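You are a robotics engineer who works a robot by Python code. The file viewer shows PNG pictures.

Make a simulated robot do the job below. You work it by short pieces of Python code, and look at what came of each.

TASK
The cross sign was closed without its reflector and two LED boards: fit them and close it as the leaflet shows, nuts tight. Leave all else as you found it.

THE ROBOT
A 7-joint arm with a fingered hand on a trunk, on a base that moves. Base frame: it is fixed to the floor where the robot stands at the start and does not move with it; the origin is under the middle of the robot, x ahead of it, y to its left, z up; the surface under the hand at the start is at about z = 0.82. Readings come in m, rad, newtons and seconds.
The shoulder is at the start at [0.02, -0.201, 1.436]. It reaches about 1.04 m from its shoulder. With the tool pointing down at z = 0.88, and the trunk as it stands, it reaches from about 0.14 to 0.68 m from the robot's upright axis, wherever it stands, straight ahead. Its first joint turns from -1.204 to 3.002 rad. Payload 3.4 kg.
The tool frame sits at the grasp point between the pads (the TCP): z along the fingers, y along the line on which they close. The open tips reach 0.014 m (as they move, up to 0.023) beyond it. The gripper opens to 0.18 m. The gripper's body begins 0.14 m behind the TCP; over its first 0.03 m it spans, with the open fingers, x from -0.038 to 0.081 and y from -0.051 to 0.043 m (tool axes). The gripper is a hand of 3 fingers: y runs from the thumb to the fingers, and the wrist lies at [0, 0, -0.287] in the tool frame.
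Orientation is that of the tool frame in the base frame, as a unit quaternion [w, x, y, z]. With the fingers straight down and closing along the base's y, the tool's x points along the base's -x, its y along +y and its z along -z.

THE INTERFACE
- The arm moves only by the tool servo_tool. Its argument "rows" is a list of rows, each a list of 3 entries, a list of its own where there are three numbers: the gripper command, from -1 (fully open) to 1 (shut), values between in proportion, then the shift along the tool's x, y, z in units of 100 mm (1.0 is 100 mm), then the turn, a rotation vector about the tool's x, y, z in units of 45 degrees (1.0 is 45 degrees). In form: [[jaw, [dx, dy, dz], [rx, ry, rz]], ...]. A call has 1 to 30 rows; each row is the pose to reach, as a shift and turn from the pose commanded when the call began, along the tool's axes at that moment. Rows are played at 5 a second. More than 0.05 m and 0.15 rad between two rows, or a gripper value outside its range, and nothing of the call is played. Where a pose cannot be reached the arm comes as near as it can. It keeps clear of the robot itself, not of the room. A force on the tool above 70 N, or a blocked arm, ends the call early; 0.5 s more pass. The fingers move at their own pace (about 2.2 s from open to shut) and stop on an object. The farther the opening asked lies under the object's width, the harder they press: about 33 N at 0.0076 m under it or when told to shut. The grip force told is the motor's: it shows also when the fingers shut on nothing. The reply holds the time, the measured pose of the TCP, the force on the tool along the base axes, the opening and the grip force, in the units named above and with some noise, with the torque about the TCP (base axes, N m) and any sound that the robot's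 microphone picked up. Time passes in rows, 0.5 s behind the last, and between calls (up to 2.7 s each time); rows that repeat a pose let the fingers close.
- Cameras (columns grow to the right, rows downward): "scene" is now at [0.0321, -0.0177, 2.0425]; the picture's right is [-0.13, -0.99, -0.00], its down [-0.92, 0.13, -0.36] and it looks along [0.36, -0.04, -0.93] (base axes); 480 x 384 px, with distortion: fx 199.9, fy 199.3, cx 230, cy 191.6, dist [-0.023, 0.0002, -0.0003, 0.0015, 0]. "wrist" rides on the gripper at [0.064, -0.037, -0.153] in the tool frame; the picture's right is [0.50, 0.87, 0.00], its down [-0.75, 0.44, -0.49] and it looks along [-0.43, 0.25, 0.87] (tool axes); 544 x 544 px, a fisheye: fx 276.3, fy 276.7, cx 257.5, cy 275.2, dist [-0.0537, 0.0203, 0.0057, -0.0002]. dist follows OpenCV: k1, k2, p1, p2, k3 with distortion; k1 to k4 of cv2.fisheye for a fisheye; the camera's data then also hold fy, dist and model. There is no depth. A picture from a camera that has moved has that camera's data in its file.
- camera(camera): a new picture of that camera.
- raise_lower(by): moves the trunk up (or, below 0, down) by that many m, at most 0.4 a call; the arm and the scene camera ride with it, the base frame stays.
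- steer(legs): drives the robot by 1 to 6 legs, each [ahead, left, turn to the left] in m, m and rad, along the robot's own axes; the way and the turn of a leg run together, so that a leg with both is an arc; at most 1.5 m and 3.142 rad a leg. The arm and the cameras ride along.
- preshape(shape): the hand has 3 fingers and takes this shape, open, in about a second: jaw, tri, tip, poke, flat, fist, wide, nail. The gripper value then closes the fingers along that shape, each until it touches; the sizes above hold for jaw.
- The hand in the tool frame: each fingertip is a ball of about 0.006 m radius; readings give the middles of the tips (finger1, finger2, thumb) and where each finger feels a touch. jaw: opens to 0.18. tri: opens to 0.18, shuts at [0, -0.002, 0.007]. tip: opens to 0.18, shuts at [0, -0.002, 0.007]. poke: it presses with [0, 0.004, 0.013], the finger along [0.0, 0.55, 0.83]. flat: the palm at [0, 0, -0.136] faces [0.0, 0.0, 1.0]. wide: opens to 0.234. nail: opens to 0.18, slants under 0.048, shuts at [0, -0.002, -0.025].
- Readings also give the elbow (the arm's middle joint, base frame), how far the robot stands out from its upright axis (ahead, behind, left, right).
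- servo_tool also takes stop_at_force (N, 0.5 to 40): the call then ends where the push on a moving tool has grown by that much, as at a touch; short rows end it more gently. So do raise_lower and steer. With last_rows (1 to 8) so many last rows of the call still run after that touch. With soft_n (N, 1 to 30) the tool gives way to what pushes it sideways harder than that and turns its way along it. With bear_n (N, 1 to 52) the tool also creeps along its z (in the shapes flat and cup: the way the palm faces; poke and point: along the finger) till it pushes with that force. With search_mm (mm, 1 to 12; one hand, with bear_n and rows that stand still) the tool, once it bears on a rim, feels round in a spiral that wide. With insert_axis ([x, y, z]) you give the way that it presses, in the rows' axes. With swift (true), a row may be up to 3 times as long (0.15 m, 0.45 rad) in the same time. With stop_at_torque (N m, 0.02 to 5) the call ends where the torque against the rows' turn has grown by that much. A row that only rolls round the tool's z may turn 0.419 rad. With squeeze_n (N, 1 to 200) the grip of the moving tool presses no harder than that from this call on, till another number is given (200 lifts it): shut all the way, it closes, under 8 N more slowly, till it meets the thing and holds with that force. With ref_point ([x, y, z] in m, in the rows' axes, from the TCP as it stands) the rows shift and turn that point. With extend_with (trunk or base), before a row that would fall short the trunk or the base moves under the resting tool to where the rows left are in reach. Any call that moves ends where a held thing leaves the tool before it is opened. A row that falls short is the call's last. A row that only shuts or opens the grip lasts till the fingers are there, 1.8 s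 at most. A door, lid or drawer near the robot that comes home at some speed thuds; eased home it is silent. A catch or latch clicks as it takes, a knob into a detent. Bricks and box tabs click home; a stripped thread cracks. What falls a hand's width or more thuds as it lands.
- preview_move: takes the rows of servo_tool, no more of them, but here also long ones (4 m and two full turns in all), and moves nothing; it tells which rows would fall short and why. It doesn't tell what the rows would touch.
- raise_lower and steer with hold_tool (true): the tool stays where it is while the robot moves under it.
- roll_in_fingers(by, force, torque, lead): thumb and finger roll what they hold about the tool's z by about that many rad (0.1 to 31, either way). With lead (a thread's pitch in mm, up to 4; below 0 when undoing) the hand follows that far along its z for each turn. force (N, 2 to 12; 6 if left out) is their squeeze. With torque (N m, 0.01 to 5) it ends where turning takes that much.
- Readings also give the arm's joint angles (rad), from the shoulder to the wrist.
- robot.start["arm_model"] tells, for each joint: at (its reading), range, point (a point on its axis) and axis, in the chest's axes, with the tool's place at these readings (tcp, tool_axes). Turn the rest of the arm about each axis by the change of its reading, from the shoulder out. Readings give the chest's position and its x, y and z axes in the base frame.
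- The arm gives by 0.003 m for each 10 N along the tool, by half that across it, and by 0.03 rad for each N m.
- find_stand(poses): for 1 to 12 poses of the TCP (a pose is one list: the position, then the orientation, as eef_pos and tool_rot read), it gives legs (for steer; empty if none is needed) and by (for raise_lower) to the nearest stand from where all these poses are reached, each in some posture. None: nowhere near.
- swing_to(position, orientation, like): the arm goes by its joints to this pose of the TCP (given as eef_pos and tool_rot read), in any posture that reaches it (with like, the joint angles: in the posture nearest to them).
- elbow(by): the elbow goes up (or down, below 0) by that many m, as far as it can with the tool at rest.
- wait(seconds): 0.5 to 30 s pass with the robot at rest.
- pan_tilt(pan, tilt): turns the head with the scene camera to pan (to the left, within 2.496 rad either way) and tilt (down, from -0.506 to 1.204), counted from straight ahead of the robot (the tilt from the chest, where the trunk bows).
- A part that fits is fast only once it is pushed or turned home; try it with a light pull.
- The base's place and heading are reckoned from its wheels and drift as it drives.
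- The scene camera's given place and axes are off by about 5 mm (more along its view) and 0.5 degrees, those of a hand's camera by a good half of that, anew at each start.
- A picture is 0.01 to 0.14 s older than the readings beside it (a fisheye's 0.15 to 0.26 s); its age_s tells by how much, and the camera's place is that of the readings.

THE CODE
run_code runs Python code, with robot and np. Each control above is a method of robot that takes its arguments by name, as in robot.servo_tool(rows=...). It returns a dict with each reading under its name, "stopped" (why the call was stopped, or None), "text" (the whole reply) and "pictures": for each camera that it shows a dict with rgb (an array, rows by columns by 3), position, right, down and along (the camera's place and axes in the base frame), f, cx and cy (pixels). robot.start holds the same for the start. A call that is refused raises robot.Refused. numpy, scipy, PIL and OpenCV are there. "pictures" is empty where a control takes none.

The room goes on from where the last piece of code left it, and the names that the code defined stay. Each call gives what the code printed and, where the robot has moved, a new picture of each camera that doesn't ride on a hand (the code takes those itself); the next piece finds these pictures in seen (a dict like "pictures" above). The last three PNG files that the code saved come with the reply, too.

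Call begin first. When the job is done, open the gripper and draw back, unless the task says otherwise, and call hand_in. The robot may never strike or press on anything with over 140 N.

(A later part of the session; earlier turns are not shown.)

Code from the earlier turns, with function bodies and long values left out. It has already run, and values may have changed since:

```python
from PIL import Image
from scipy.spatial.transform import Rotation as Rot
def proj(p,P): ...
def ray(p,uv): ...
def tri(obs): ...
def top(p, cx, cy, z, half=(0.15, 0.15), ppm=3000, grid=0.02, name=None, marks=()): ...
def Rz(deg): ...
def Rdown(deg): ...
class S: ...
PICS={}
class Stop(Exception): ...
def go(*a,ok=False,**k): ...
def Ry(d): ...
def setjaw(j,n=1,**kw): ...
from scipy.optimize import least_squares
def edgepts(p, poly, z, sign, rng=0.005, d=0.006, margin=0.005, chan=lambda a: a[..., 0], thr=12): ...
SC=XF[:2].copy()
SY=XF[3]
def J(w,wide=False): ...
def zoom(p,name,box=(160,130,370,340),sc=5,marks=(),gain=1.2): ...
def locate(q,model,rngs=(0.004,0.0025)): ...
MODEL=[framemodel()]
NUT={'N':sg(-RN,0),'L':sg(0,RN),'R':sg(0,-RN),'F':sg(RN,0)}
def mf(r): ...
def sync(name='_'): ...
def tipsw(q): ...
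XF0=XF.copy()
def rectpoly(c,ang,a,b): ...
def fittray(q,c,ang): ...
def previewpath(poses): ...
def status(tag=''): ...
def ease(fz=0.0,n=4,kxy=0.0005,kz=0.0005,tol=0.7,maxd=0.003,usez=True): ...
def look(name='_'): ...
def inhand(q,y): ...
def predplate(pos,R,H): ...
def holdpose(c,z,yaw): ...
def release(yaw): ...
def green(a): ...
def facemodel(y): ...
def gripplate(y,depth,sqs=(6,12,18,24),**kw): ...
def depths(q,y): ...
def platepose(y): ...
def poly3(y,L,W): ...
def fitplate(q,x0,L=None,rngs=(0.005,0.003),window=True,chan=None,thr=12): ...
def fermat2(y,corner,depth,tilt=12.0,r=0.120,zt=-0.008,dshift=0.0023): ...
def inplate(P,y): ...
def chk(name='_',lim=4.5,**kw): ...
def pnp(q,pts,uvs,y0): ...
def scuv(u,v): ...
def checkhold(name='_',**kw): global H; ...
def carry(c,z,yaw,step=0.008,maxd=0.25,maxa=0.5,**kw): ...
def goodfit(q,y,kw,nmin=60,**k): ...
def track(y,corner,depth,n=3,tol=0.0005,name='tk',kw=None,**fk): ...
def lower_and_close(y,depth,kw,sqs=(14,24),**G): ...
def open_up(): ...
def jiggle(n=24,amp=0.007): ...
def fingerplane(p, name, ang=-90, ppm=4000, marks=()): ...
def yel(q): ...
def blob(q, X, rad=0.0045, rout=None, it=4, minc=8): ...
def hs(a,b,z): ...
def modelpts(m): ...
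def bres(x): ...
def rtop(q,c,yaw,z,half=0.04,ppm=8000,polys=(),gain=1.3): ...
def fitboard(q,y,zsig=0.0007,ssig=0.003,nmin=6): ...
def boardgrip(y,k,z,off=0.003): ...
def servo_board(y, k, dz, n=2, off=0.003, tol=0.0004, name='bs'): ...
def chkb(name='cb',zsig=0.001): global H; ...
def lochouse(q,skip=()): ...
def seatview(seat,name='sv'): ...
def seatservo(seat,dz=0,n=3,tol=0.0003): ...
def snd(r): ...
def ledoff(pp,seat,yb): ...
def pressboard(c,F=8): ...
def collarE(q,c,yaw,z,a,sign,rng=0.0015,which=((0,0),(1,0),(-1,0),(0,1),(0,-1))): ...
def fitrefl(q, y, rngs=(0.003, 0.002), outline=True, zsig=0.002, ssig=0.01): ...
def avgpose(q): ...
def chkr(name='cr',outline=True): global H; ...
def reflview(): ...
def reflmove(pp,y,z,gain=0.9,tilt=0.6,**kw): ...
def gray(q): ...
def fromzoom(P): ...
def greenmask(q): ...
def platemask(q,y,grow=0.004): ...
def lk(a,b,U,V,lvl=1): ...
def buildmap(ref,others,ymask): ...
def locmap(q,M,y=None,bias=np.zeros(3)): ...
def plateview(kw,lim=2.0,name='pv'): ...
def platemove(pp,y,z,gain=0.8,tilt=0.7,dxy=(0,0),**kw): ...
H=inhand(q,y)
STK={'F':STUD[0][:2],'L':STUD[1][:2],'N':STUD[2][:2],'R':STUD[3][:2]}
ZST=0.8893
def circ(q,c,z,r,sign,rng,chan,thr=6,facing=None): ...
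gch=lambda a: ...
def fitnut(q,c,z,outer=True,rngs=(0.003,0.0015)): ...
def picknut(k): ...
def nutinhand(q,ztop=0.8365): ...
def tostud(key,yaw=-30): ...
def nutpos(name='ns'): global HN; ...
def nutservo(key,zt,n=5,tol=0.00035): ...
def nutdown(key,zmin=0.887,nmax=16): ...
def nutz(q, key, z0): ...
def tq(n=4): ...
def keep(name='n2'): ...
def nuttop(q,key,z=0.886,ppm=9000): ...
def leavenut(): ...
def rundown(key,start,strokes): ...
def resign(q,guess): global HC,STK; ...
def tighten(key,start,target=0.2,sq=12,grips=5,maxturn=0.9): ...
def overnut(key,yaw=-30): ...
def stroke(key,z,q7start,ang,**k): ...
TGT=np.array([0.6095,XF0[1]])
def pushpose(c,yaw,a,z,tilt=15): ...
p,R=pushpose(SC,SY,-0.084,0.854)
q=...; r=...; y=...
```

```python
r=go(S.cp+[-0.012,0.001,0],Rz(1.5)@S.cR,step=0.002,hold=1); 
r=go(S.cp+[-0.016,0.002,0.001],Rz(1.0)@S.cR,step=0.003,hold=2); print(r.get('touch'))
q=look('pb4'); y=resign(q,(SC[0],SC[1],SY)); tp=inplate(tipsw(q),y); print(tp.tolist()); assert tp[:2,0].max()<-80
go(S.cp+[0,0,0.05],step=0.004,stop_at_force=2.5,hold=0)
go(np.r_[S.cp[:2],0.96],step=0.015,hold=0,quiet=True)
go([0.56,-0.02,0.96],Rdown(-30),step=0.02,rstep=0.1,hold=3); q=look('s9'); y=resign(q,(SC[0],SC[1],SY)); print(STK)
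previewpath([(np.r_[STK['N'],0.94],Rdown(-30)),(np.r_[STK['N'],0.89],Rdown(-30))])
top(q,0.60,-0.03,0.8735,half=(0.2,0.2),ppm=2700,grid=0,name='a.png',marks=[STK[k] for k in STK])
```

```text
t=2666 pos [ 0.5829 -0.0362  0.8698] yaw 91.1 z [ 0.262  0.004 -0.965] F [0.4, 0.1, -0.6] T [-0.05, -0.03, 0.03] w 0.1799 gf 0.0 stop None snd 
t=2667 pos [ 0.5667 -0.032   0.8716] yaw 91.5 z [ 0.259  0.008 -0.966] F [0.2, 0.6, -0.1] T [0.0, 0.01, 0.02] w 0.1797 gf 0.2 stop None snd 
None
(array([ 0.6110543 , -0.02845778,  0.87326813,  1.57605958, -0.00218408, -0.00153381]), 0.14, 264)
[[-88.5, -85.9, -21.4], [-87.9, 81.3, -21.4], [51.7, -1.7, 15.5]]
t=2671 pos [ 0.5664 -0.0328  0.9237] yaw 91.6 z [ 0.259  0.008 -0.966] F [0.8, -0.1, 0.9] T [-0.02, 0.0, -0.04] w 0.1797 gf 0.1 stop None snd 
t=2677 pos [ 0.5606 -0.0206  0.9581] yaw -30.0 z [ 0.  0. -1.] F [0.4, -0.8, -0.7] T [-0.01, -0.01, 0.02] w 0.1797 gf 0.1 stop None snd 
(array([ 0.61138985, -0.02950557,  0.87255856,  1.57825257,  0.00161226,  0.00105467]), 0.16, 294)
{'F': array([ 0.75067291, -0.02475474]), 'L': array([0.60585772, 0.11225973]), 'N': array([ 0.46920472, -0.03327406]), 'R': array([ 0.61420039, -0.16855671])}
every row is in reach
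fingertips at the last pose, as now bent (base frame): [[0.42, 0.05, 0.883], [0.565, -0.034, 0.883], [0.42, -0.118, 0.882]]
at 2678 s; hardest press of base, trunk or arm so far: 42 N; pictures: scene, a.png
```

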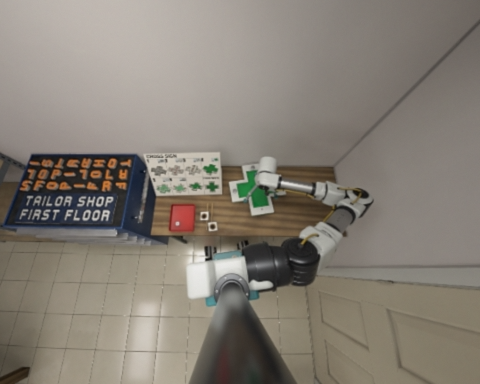

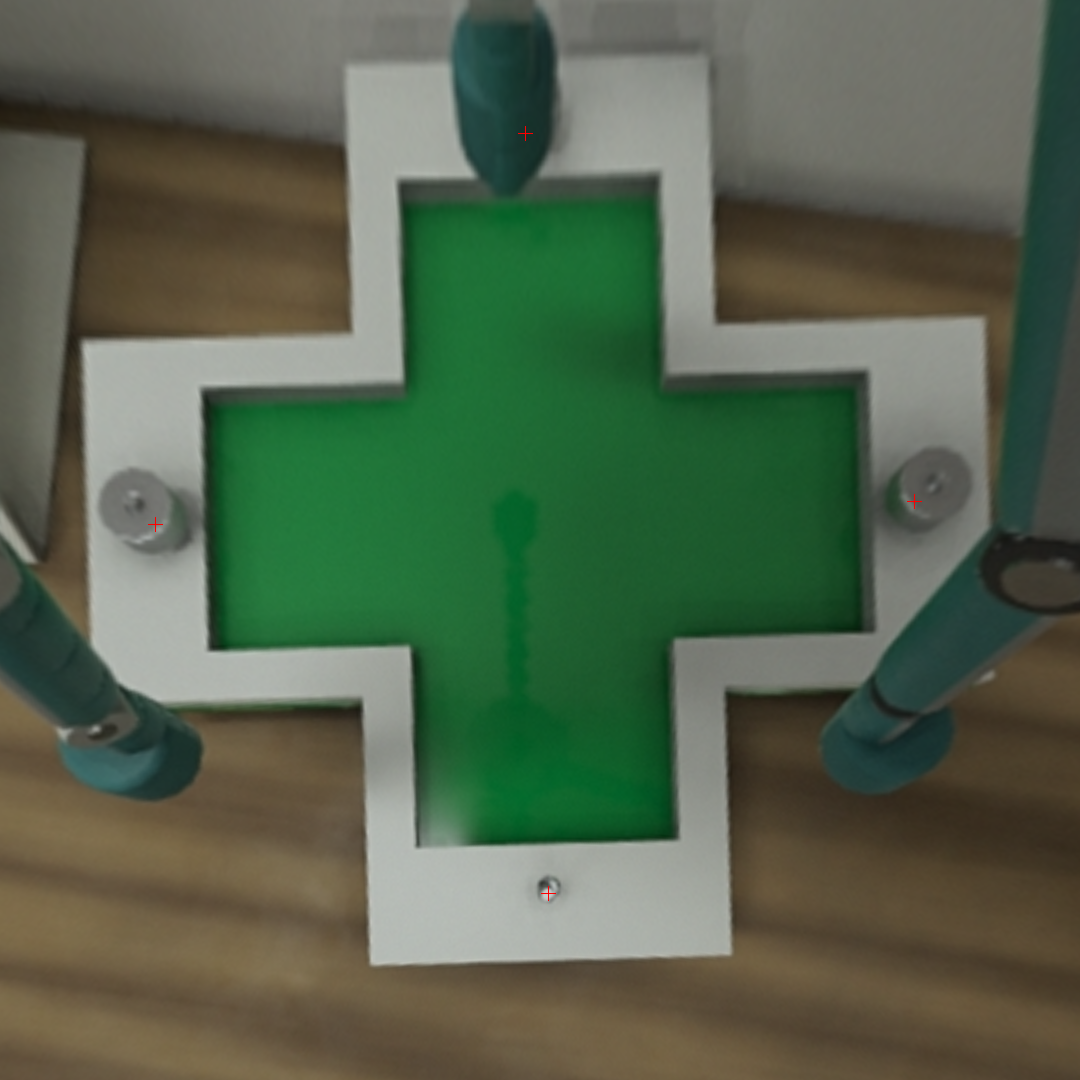

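```python
pp=locate(q,MODEL[0]); print(pp['fit'],pp['position'])
ims=[]
for z in (0.8735,0.888):
    ims.append(top(pp,*STK['N'],z,half=(0.01,0.01),ppm=30000,grid=0.002,marks=[STK['N'],NUT['N']]))
Image.fromarray(np.hstack(ims)).save('a.png'); print(STK['N'],NUT['N'])
```

```text
(array([-0.5,  0. ,  1. , -0.4,  0.5,  0.1]), 0.17, 301) [ 0.48542588 -0.02361047  1.11334878]
[ 0.46920472 -0.03327406] [ 0.47013027 -0.03335977]
at 2678 s; hardest press of base, trunk or arm so far: 42 N; pictures: a.png
```

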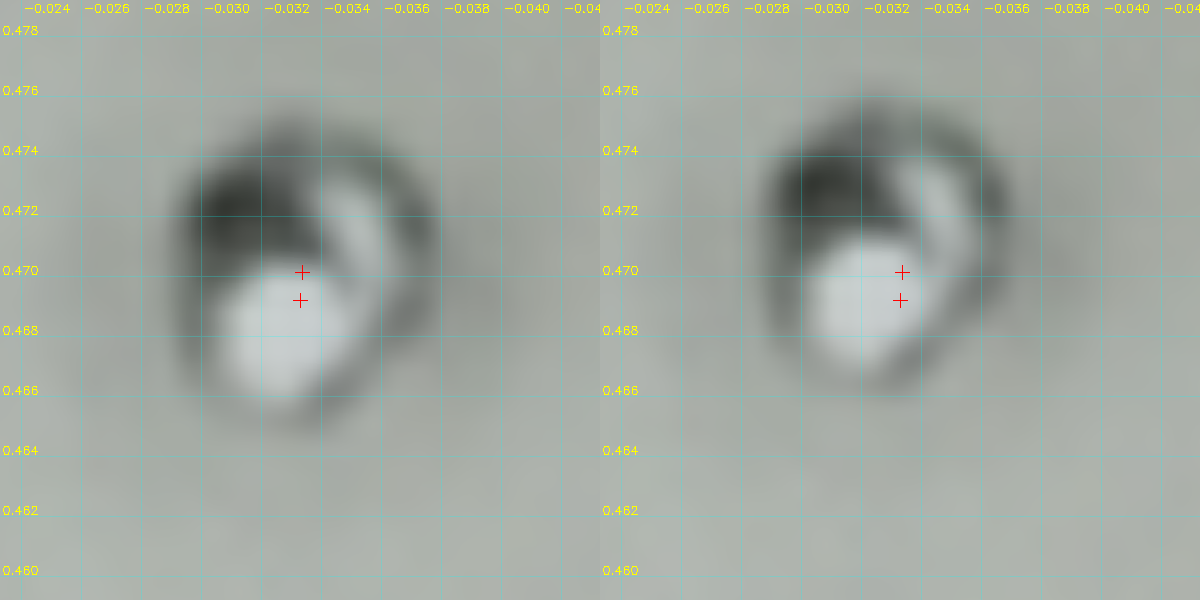

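```python
STK['N']=np.array([0.4692,-0.0324])
go([0.51,0.22,0.96],Rdown(-8),jaw=J(0.038),step=0.03,quiet=True); go([0.46,0.46,0.93],Rdown(-8),step=0.03,quiet=True)
q=picknut(3); HN=nutinhand(q); print(HN)
go(S.cp+[0,0,0.02],step=0.004,quiet=True); go(S.cp+[0,0,0.08],step=0.015,quiet=True); assert S.last['width']>0.016
go([0.50,0.17,0.94],Rdown(-30),step=0.03,quiet=True)
R=Rdown(-30); p=np.r_[STK['N'],ZST+0.0125+0.022]-R@HN
go(p+[0.01,0,0.005],R,step=0.03,quiet=True); go(p,R,step=0.006,hold=2,stop_at_force=4); print(S.last['joint angles'])
q,c=nutdown('N')
print(S.last['joint angles'])
zoom(q,'a.png',box=(200,150,340,290),sc=7,marks=[np.r_[STK['N'],ZST]])
```

```text
(array([0.46137854, 0.48095743]), array([0.46087183, 0.48066129]), np.float64(3.19), 48)
(array([0.46256038, 0.48152889]), array([0.4617985 , 0.48125823]), np.float64(3.21), 48)
t=2692 pos [0.4594 0.4824 0.8392] yaw -7.9 z [ 0.002  0.002 -1.   ] F [-0.5, -0.3, -0.3] T [-0.03, 0.02, 0.01] w 0.0388 gf 0.0 stop stopped in row 12: the force on the tool changed by as much as was asked; the commanded pose now lies on the row's line, as far along as the tool got snd 
None
closed w 0.0227 gf 3.9 F [ 0.21 -0.03 -0.02] T [-0.01, 0.02, 0.0] 
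    tips [[0.0163, 0.0094, 0.0071], [-0.0133, 0.0079, 0.0066], [-0.0002, -0.0167, 0.0069]] 
    touch [[0.0124, 0.0066, 0.007], [-0.0098, 0.0054, 0.0067], [-0.001, -0.0131, 0.0066]]
[0.00046875 0.00062641 0.00374136]
t=2706 pos [ 0.4708 -0.0329  0.9278] yaw -29.7 z [-0.002 -0.006 -1.   ] F [-0.1, -0.7, -0.5] T [-0.01, -0.03, -0.01] w 0.0223 gf 4.1 stop None snd 
[0.731, 1.173, -1.408, 2.433, 0.888, -1.426, 0.237]
nutservo 5 [ 0.63 -0.2   0.31] (0.21, 212) tilt [-0.    -0.004]
0 top 0.9026 err [0.07 0.17] F [ 0.13 -0.2  -0.47] 0.0221 []
1 top 0.9023 err [-0.19  0.27] F [-0.15 -0.44 -0.47] 0.0226 []
2 top 0.9011 err [-0.25  0.52] F [ 0.27  0.22 -0.22] 0.0209 []
3 top 0.8999 err [-0.5   0.48] F [-0.1  -0.06 -0.3 ] 0.0206 []
4 top 0.8972 err [-0.1   0.16] F [ 0.24 -0.18 -0.52] 0.0178 []
5 top 0.8961 err [0.36 0.02] F [0.36 0.07 0.41] 0.0177 []
6 top 0.8943 err [ 0.24 -0.22] F [-0.2   0.25 -0.19] 0.0177 []
7 top 0.8929 err [-0.04 -0.39] F [-0.12  0.2  -0.31] 0.019 []
8 top 0.8907 err [-0.1  -0.42] F [-0.38  0.47 -0.28] 0.0189 []
9 top 0.89 err [-0.37 -0.39] F [-0.09  1.44  1.31] 0.0198 []
[0.71, 1.147, -1.471, 2.368, 0.822, -1.363, 0.237]
at 2729 s; hardest press of base, trunk or arm so far: 42 N; pictures: scene, a.png
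```

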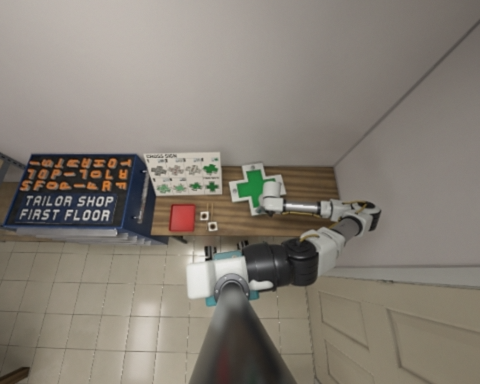

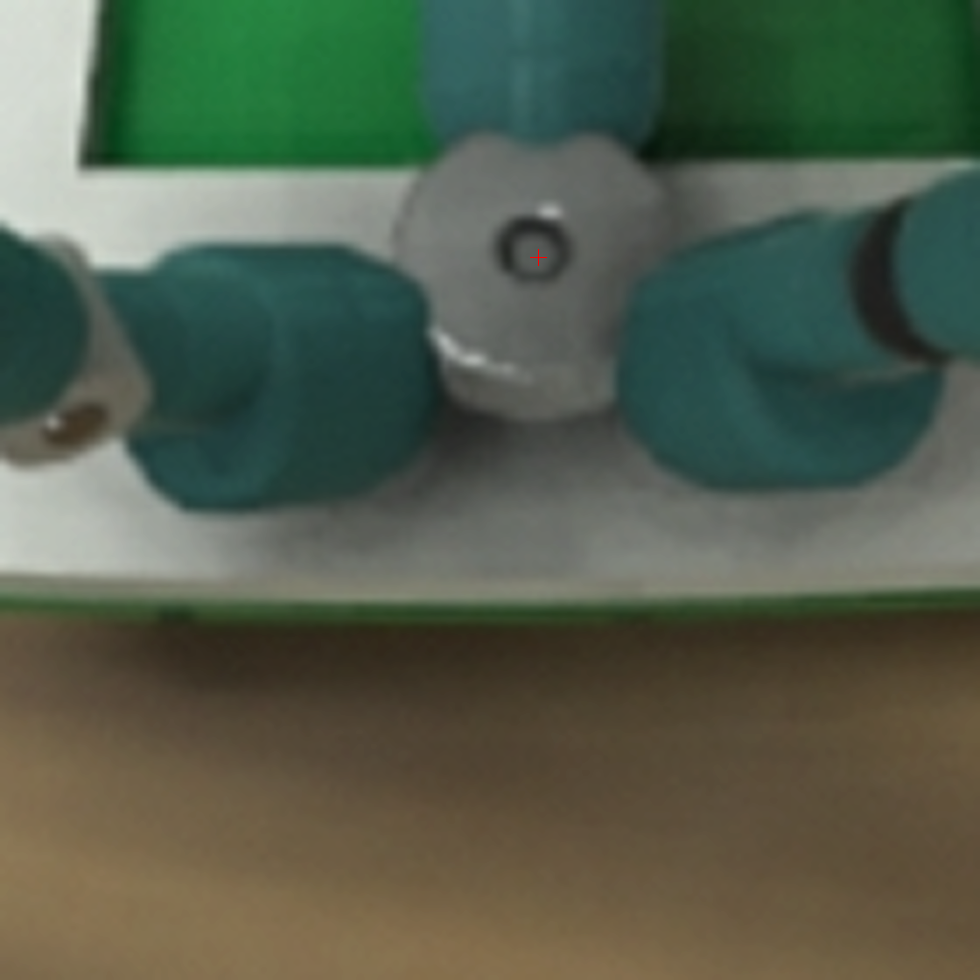

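```python
STK['N']=(STK['N']+c[:2])/2
tot=rundown('N',-2.4,(4.3,)*6); print(tot)
print(tighten('N',-0.6,target=0.245,grips=6,maxturn=0.75))
q=sync('n3'); zoom(q,'a.png',box=(200,150,340,290),sc=7,marks=[np.r_[STK['N'],0.886]])
```

```text
centre 1 [-0.    0.01  0.07] (0.1, 180)
  turned 4.17 stop None w 0.0228 F [1.5  0.82 0.32] T [0.03, 0.02, 0.03] [] yaw -125
centre 2 [-0.36  0.49 -0.17] (0.08, 181)
  turned 4.17 stop None w 0.022 F [1.47 0.36 0.58] T [0.01, -0.01, 0.03] [] yaw -129
centre 1 [0.44 0.29 0.42] (0.08, 179)
  turned 4.17 stop None w 0.0215 F [2.29 0.34 0.36] T [-0.02, -0.01, 0.01] [] yaw -128
centre 2 [ 0.48  0.53 -0.97] (0.08, 179)
  turned 4.16 stop None w 0.0195 F [ 0.41 -0.07  0.45] T [0.0, 0.0, -0.01] [] yaw -129
centre 2 [ 0.23 -0.76  0.43] (0.07, 176)
  turned 4.16 stop None w 0.0201 F [1.19 0.09 0.46] T [-0.02, -0.02, 0.01] [] yaw -129
centre 1 [ 0.4  -0.11 -0.17] (0.08, 177)
  turned 4.17 stop None w 0.0211 F [-0.65 -0.87  0.08] T [-0.01, 0.01, 0.04] [] yaw -128
25.8
centre 1 [-0.26  0.15 -0.22] (0.14, 229)
0 [(0.3, 0.025), (0.6, 0.045), (0.9, 0.035)] [ 1.6 -3.8 -0.6] 0.0215
centre 2 [-0.69  0.01  0.71] (0.14, 236)
1 [(0.3, 0.045), (0.6, 0.085), (0.75, 0.115)] [ 2.4 -1.1 -0.2] 0.0221
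centre 0 [-0.35  0.04 -0.12] (0.14, 234)
2 [(0.15, 0.105), (0.3, 0.16), (0.45, 0.19), (0.6, 0.207), (0.75, 0.227)] [-3.4 -0.7  0.3] 0.0213
centre 0 [-0.29 -0.22  0.46] (0.13, 231)
3 [(0.15, 0.08), (0.3, 0.235), (0.45, 0.237), (0.6, 0.267)] [ 2.3  0.6 -0. ] 0.0217
0.267
at 2852 s; hardest press of base, trunk or arm so far: 42 N; pictures: scene, a.png
```

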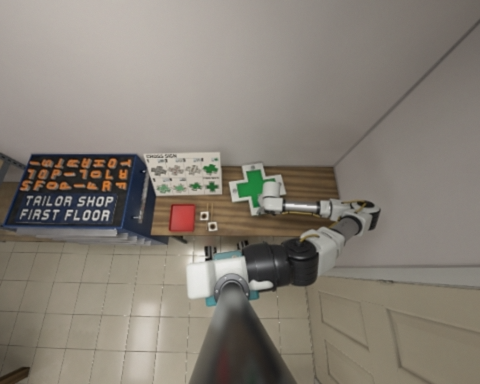

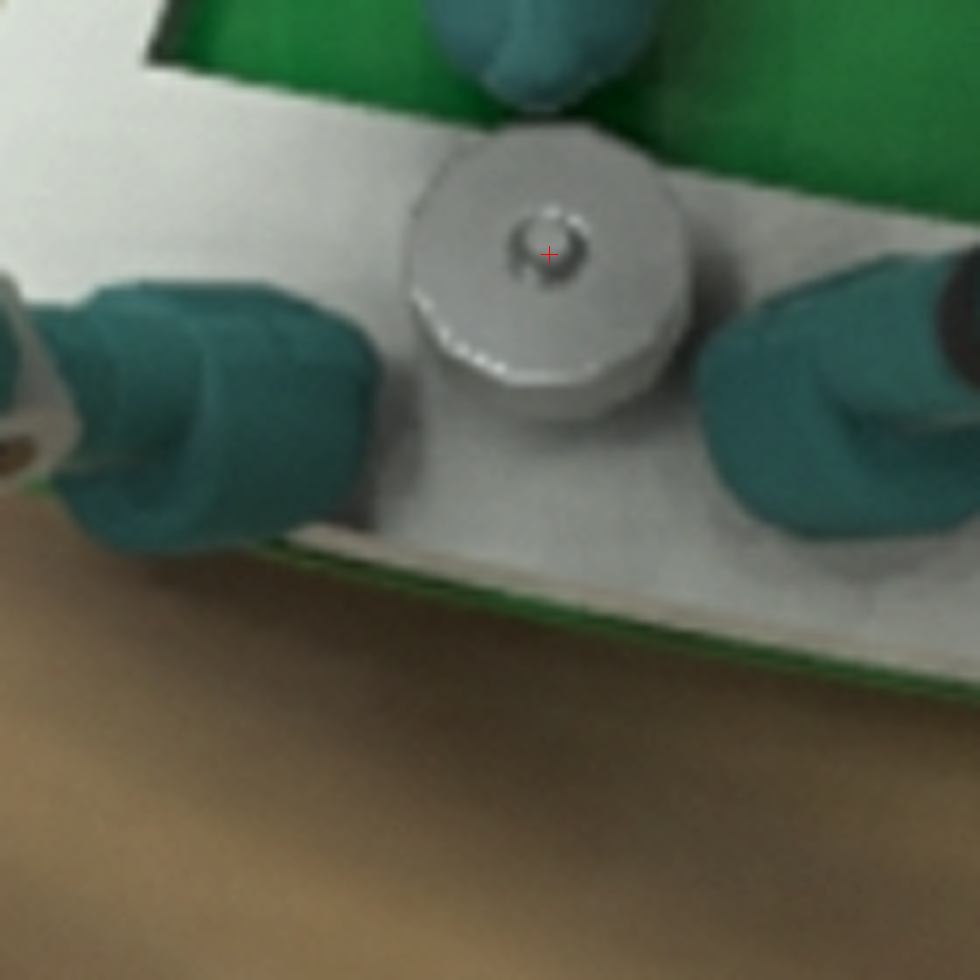

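```python
leavenut()
go([0.49,0.20,0.94],Rdown(-8),jaw=-1,step=0.03,quiet=True)
go([0.47,0.27,0.90],Rdown(-8),step=0.015,hold=3); q1=look('bb1')
go([0.45,0.34,0.90],Rdown(-98),step=0.015,rstep=0.1,hold=3); q2=look('bb2')
go([0.43,0.25,0.90],Rdown(82),step=0.015,rstep=0.1,hold=3); q3=look('bb3')
print(S.last['joint angles'])
zoom(q1,'a.png',box=(100,80,440,420),sc=3); zoom(q2,'b.png',box=(100,80,440,420),sc=3); zoom(q3,'c.png',box=(100,80,440,420),sc=3)
```

```text
t=2863 pos [0.4714 0.2703 0.8983] yaw -8.1 z [ 0.002 -0.006 -1.   ] F [-0.1, 0.2, 0.9] T [-0.05, -0.01, 0.04] w 0.1799 gf 0.1 stop None snd 
t=2867 pos [0.4502 0.3418 0.8985] yaw -98.1 z [ 0.001 -0.004 -1.   ] F [0.0, 0.2, -0.5] T [-0.03, -0.04, 0.01] w 0.1799 gf 0.1 stop None snd 
t=2875 pos [0.4303 0.2509 0.8996] yaw 81.6 z [ 0.001 -0.007 -1.   ] F [-0.3, 0.8, 1.5] T [0.03, -0.01, -0.03] w 0.1799 gf 0.1 stop None snd 
[1.316, 0.302, -2.124, 2.248, 0.962, -1.279, -0.881]
at 2876 s; hardest press of base, trunk or arm so far: 42 N; pictures: scene, a.png, b.png, c.png
```

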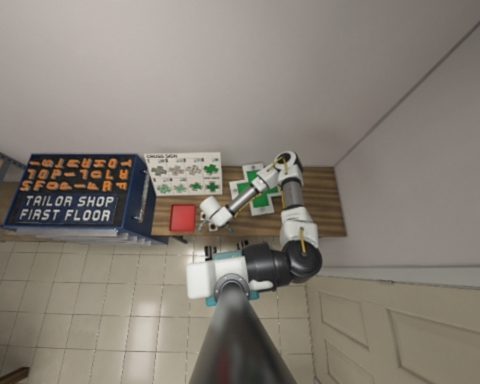

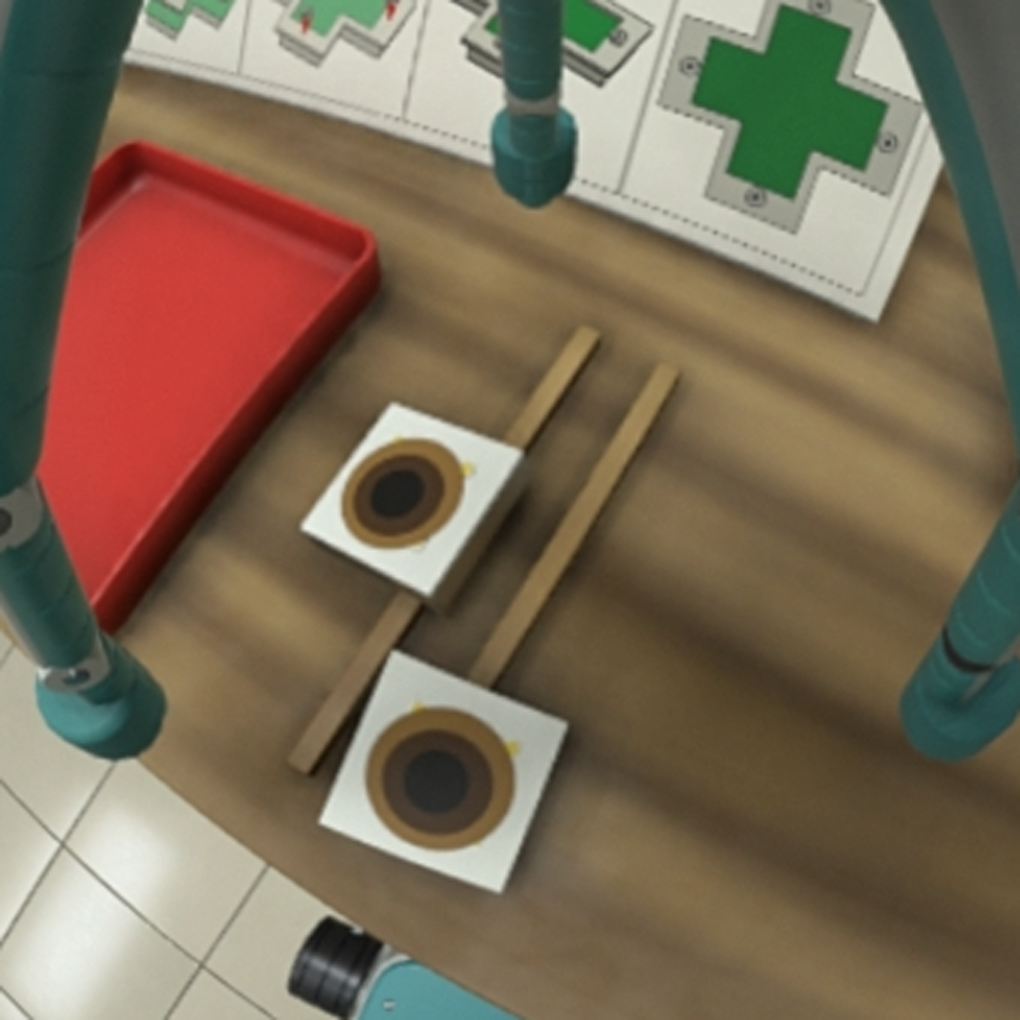

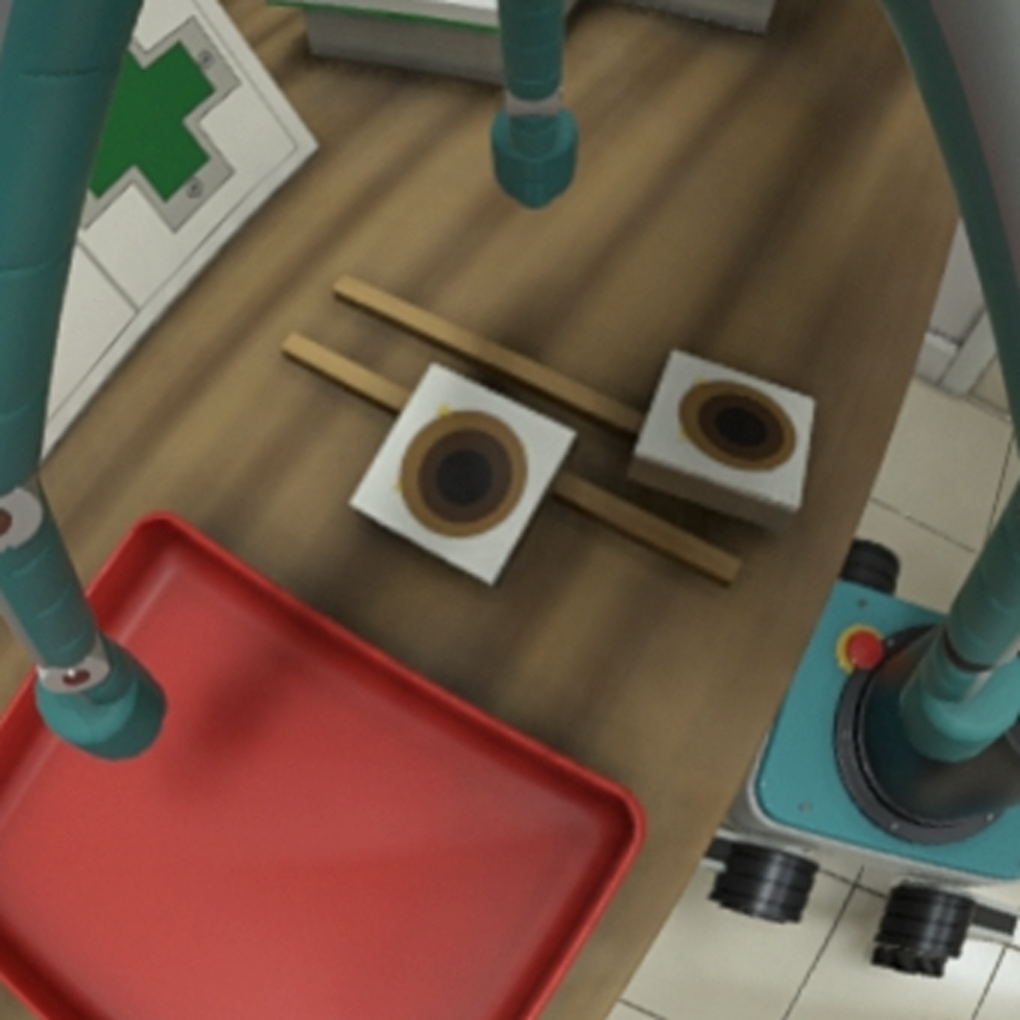

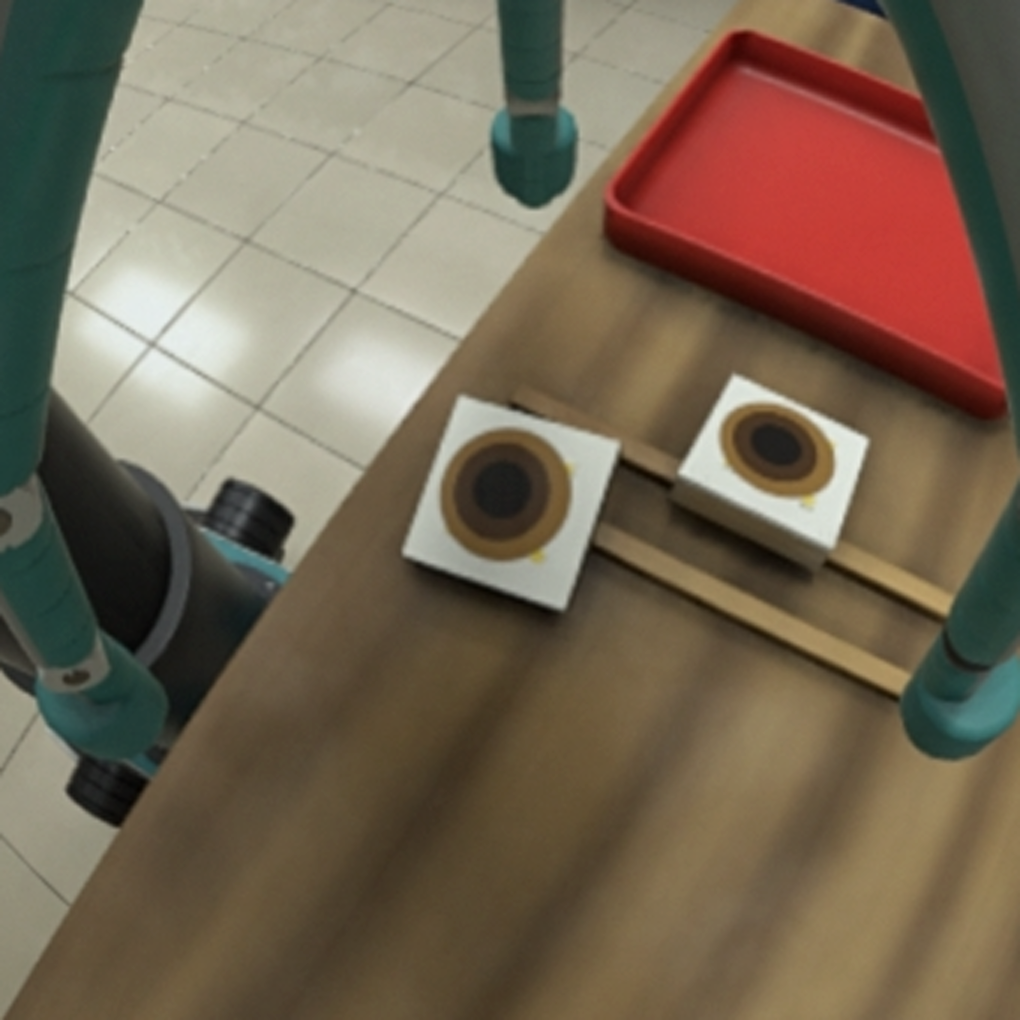

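```python
def unz(P,box=(100,80,440,420),sc=3):
    P=np.array(P,float); W=(box[2]-box[0])*sc; Hh=(box[3]-box[1])*sc
    return np.c_[box[0]+(W-1-P[:,0]+.5)/sc-.5,box[1]+(Hh-1-P[:,1]+.5)/sc-.5]
CB=np.array([(1,1,0),(1,-1,0),(-1,-1,0),(-1,1,0)])*0.025
OB={'far':[(q1,[(392,402),(523,450),(432,594),(301,527)]),(q2,[(351,503),(434,365),(577,433),(493,583)]),(q3,[(868,438),(830,549),(677,474),(736,375)])],
    'near':[(q1,[(393,651),(569,722),(502,892),(319,822)]),(q2,[(635,454),(673,351),(815,399),(799,510)]),(q3,[(621,442),(565,610),(403,552),(461,396)])]}
BP={}
for k,ob in OB.items():
    def g(y):
        c,Rp=platepose(y); return np.concatenate([(proj(q,c+CB@Rp.T)-unz(P)).ravel() for q,P in ob])
    s=least_squares(g,[0.45,0.3,0.84,0,0,0],x_scale=[1e-3]*3+[0.3,0.01,0.01]); BP[k]=s.x; print(k,np.round(s.x,4),np.abs(s.fun).max())
for nm,ob in (('L far',[(q1,(590,329)),(q2,(288,342))]),('R far',[(q1,(670,367)),(q2,(341,283))]),('L near',[(q1,(299,765)),(q2,(735,572)),(q3,(517,392))])):
    print(nm,tri([(q,unz([P])[0]) for q,P in ob]))
Image.fromarray(np.hstack([top(v,0.48,0.29,z,half=(0.11,0.07),ppm=4500,grid=0.02) for v,z in ((PICS['leaf1'],0.8395),(PICS['leaf1'],0.8265),(q1,0.8265))])).save('a.png')
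```

```text
far [ 0.4847  0.316   0.8363 -7.1683 -0.0257 -0.2351] 1.3798335858231212
near [0.4143 0.2718 0.838  1.9615 0.0273 0.2605] 1.2236141832233045
L far (array([0.56744381, 0.28953462, 0.82451206]), [array([ 0.2, -0.4]), array([0.3, 0.3])])
R far (array([0.56280724, 0.25916997, 0.8247952 ]), [array([ 0.2, -0.5]), array([0.4, 0.3])])
L near (array([0.3989932 , 0.31233809, 0.82602383]), [array([1.2, 0.1]), array([-0.1,  0.4]), array([-0.1, -0.8])])
at 2876 s; hardest press of base, trunk or arm so far: 42 N; pictures: a.png
```

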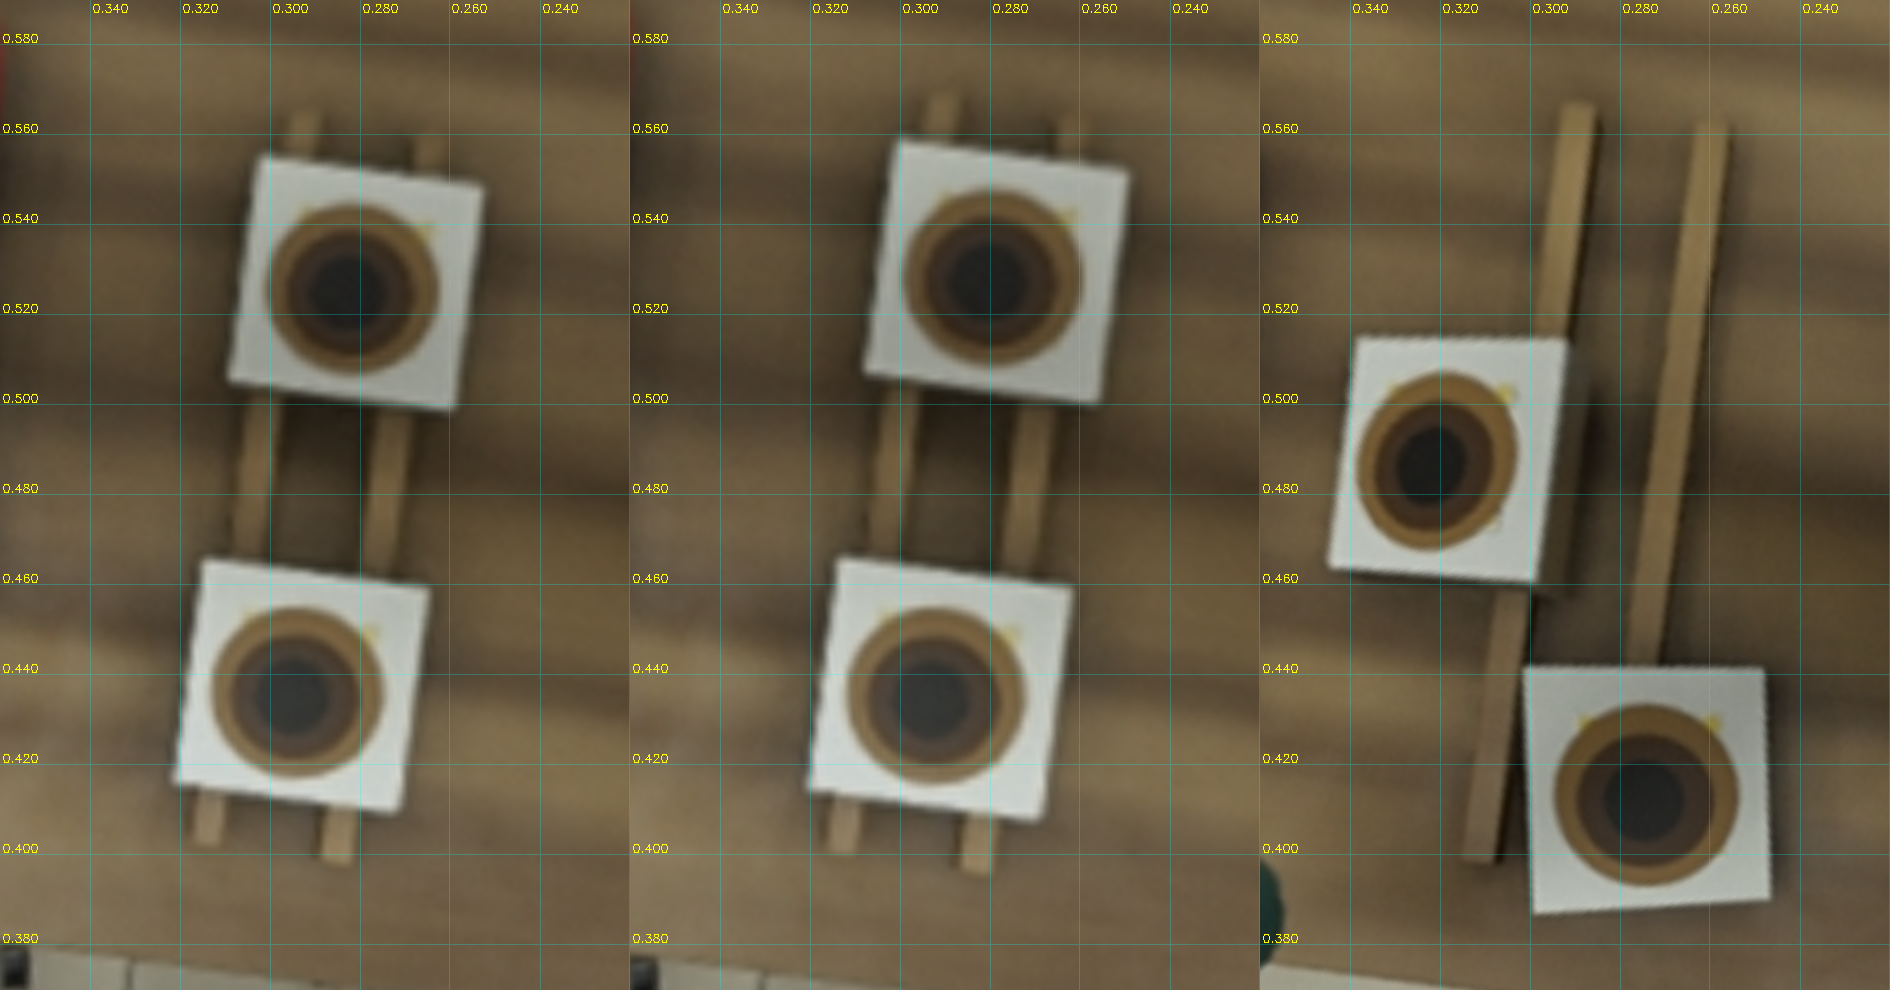

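```python
def fitsq(q,y,rngs=(0.003,0.0015),zsig=0.001,ssig=0.01):
    y=np.array(y,float); y0=y.copy()
    def PP(y):
        c,Rp=platepose(y); return c+np.c_[rectpoly((0,0),0,0.025,0.025),np.zeros(4)]@Rp.T
    for rng in rngs:
        P=PP(y); E=edgepts(q,P[:,:2],lambda X:y[2]+(X-y[:2])@y[4:6],1,rng,d=0.003,margin=0.003,chan=lambda a:a[...,2],thr=15)
        if len(E)<18: raise Stop('few edges %d'%len(E))
        idx=np.array([e[0] for e in E]); r=ray(q,np.array([e[1] for e in E])); o=q['position']
        def g(y):
            P=PP(y); n=np.array([-y[4],-y[5],1]); X=(o+r*(((y[:3]-o)@n)/(r@n))[:,None])[:,:2]; a=P[idx,:2]; e=P[(idx+1)%4,:2]-a; e/=np.linalg.norm(e,axis=1,keepdims=True)
            return np.r_[((X-a)[:,0]*e[:,1]-(X-a)[:,1]*e[:,0])*1000,(y[2]-y0[2])/zsig*0.6,(y[4:]-y0[4:])/ssig*0.6]
        s=least_squares(g,y,loss='cauchy',f_scale=0.4,x_scale=[1e-3]*3+[0.3,0.005,0.005]); y=s.x
    m=float(np.median(np.abs(s.fun)))
    if m>0.35: raise Stop('square fit bad %.2f'%m)
    return y,round(m,2),len(E)
for k in BP:
    for v in (q1,q2,q3): print(k,fitsq(v,BP[k]))
def tiltgrip(y,k,depth,off=0.003):
    c,Rp=platepose(y); R=Rp@Rdown(90*k); return c-Rp[:,2]*depth-R@np.array([0,off,0.007]),R
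p,R=tiltgrip(BP['far'],0,-0.02)
go([0.47,0.30,0.91],Rdown(-7),jaw=J(0.069),step=0.02,rstep=0.1,hold=3,quiet=True)
previewpath([(p,R),tiltgrip(BP['far'],0,0.003)])
go(p,R,step=0.005,rstep=0.04,hold=2,stop_at_force=3)
q=look('bb4'); f=fitsq(q,BP['far']); print(f,inplate(tipsw(q),f[0]).tolist())
zoom(q,'a.png',box=(140,100,400,360),sc=4)
```

```text
far (array([ 0.48400148,  0.31486757,  0.83849667, -7.2990079 , -0.02658819, -0.23970239]), 0.04, 60)
far (array([ 0.48413356,  0.31752867,  0.83898068, -7.10626363, -0.02669246, -0.23628432]), 0.06, 60)
far (array([ 0.48414708,  0.31548338,  0.83831397, -7.43020503, -0.02794089, -0.23810442]), 0.05, 60)
near (array([0.41437061, 0.27117814, 0.8397114 , 1.78940479, 0.02788544, 0.26120093]), 0.04, 60)
near (array([0.4146384 , 0.27333943, 0.83989519, 1.78125682, 0.02951134, 0.2651284 ]), 0.12, 60)
near (array([0.41432124, 0.27119874, 0.84057515, 1.97149587, 0.03062506, 0.26503319]), 0.09, 60)
every row is in reach
fingertips at the last pose, as now bent (base frame): [[0.454, 0.336, 0.826], [0.523, 0.328, 0.827], [0.481, 0.273, 0.842]]
t=2882 pos [0.4864 0.3185 0.8615] yaw -7.4 z [-0.029 -0.233 -0.972] F [-0.7, -0.3, -0.5] T [0.01, -0.04, 0.0] w 0.0686 gf 0.1 stop None snd 
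(array([ 0.48500736,  0.31648359,  0.83766102, -7.30201238, -0.0251367 , -0.23803168]), 0.05, 58) [[-34.0, 16.3, 16.7], [36.9, 18.5, 15.7], [1.3, -44.1, 18.0]]
at 2883 s; hardest press of base, trunk or arm so far: 42 N; pictures: scene, a.png
```

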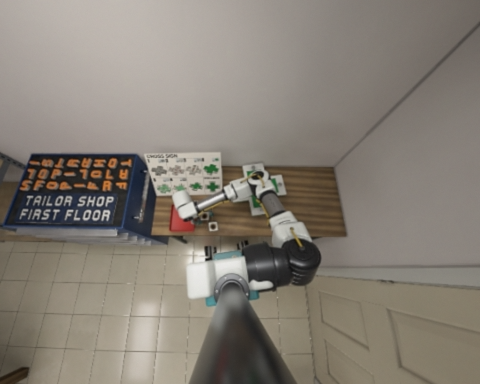

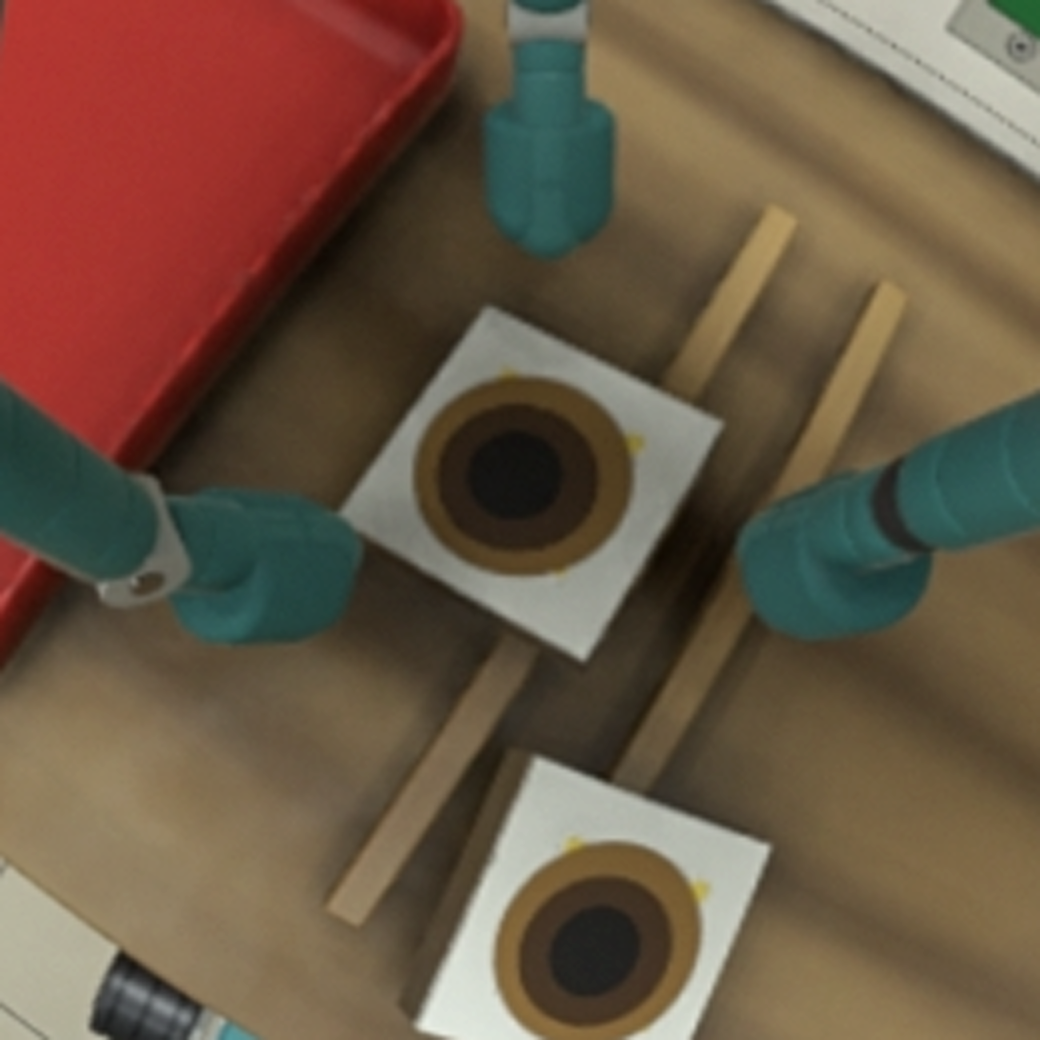

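```python
def picksq(q,y,k):
    global H
    for dep in (-0.008,0.0028):
        p,R=tiltgrip(y,k,dep); r=go(S.cp+p-q['eef'],step=0.002,stop_at_force=2,hold=2,ok=True)
        q=look('bb5'); f=fitsq(q,y); y=f[0]; print(f,inplate(tipsw(q),y).tolist())
        if r['stopped']: break
    assert inplate(tipsw(q),y)[:,2].max()<0
    r=setjaw(1,15,squeeze_n=5); status('closed'); assert 0.04<r['width']<0.053
    q=look('bb6'); f=fitsq(q,y,rngs=(0.005,0.002),ssig=0.05); y=f[0]; print(f,inplate(tipsw(q),y).tolist()); H=inhand(q,y)
    go(S.cp+[0,0,0.016],step=0.003,hold=2); return chks()
def chks():
    global H
    q=look('bb7'); f=fitsq(q,predplate(q['eef'],q['R'],H),ssig=0.02); H2=inhand(q,f[0]); dp=(H2[0]-H[0])*1000; dr=Rot.from_matrix(H[1].T@H2[1]).as_rotvec()*1000
    print('sq',np.round(f[0],4),f[1:],'slip',np.round(dp,2),np.round(dr,1),S.last['width'],mf(S.last))
    if np.linalg.norm(dp)>4 or np.linalg.norm(dr)>120: raise Stop('slipped')
    H=H2; return q,f[0]
q,y=picksq(q,f[0],0)
zoom(q,'a.png',box=(140,100,400,360),sc=4)
```

```text
t=2885 pos [0.4833 0.3171 0.8518] yaw -7.4 z [-0.027 -0.233 -0.972] F [-0.2, 0.8, 0.4] T [0.0, 0.0, 0.01] w 0.0686 gf 0.0 stop None snd 
(array([ 0.48460194,  0.31544745,  0.83780841, -7.30815771, -0.02509853, -0.24027476]), 0.05, 58) [[-35.8, 17.7, 6.7], [35.1, 20.0, 5.7], [-0.6, -42.7, 7.9]]
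t=2887 pos [0.4836 0.3146 0.8431] yaw -7.4 z [-0.027 -0.233 -0.972] F [0.9, -0.1, 0.0] T [0.01, -0.02, -0.02] w 0.0686 gf 0.0 stop None snd 
(array([ 0.48461046,  0.31609899,  0.83785358, -7.43388258, -0.02391168, -0.24156523]), 0.04, 55) [[-35.7, 16.5, -3.1], [35.2, 18.8, -4.2], [-0.3, -43.9, -2.1]]
closed w 0.0305 gf 5.3 F [0.12 0.55 0.1 ] T [0.03, -0.03, -0.02] 
    tips [[0.0286, 0.0145, 0.0073], [-0.0301, 0.0148, 0.007], [-0.0003, -0.004, 0.0051]] 
    touch [[0.0251, 0.0148, 0.0084], [-0.0251, 0.015, 0.0079], None]
Traceback (most recent call last):
  File "code192", line 17, in <module>
    q,y=picksq(q,f[0],0)
        ~~~~~~^^^^^^^^^^
  File "code192", line 8, in picksq
    r=setjaw(1,15,squeeze_n=5); status('closed'); assert 0.04<r['width']<0.053
                                                         ^^^^^^^^^^^^^^^^^^^^^
AssertionError
at 2892 s; hardest press of base, trunk or arm so far: 42 N; pictures: scene
```

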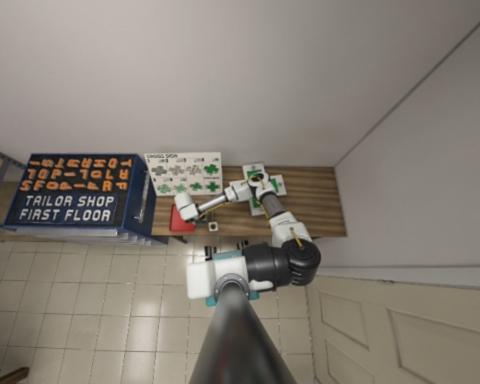

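```python
q=look('bb8'); zoom(q,'a.png',box=(140,100,400,360),sc=4); print(S.last['text'][:600])
```

```text
clock: 2894.1
eef_pos: [0.4838, 0.315, 0.8433]
tool_rot: [-0.006, 0.064, 0.991, -0.118]
force: [0.4, 0.5, -0.6]
mean force: [0.17, 1.63, 0.21]
ft_torque: [0.03, -0.01, -0.01]
width: 0.0305
gripper_force: 5.4
shape: tip
fingertips: [[0.0286, 0.0145, 0.0073], [-0.0301, 0.0148, 0.007], [-0.0003, -0.004, 0.0051]]
touch: [[0.0244, 0.0146, 0.0082], [-0.0247, 0.0151, 0.008], -]
joint angles: [1.035, 0.033, -1.871, 1.719, 1.066, -1.6, 0.382]
elbow: [0.4879, 0.0287, 1.2178]
trunk travel left (down, up): [-0.526, 0.017]
robot x, y, heading: [0.1395, 0.2069, -0.003]
stands out: [0.429, 0.289, 0.269, 0.27
at 2895 s; hardest press of base, trunk or arm so far: 42 N; pictures: scene, a.png
```

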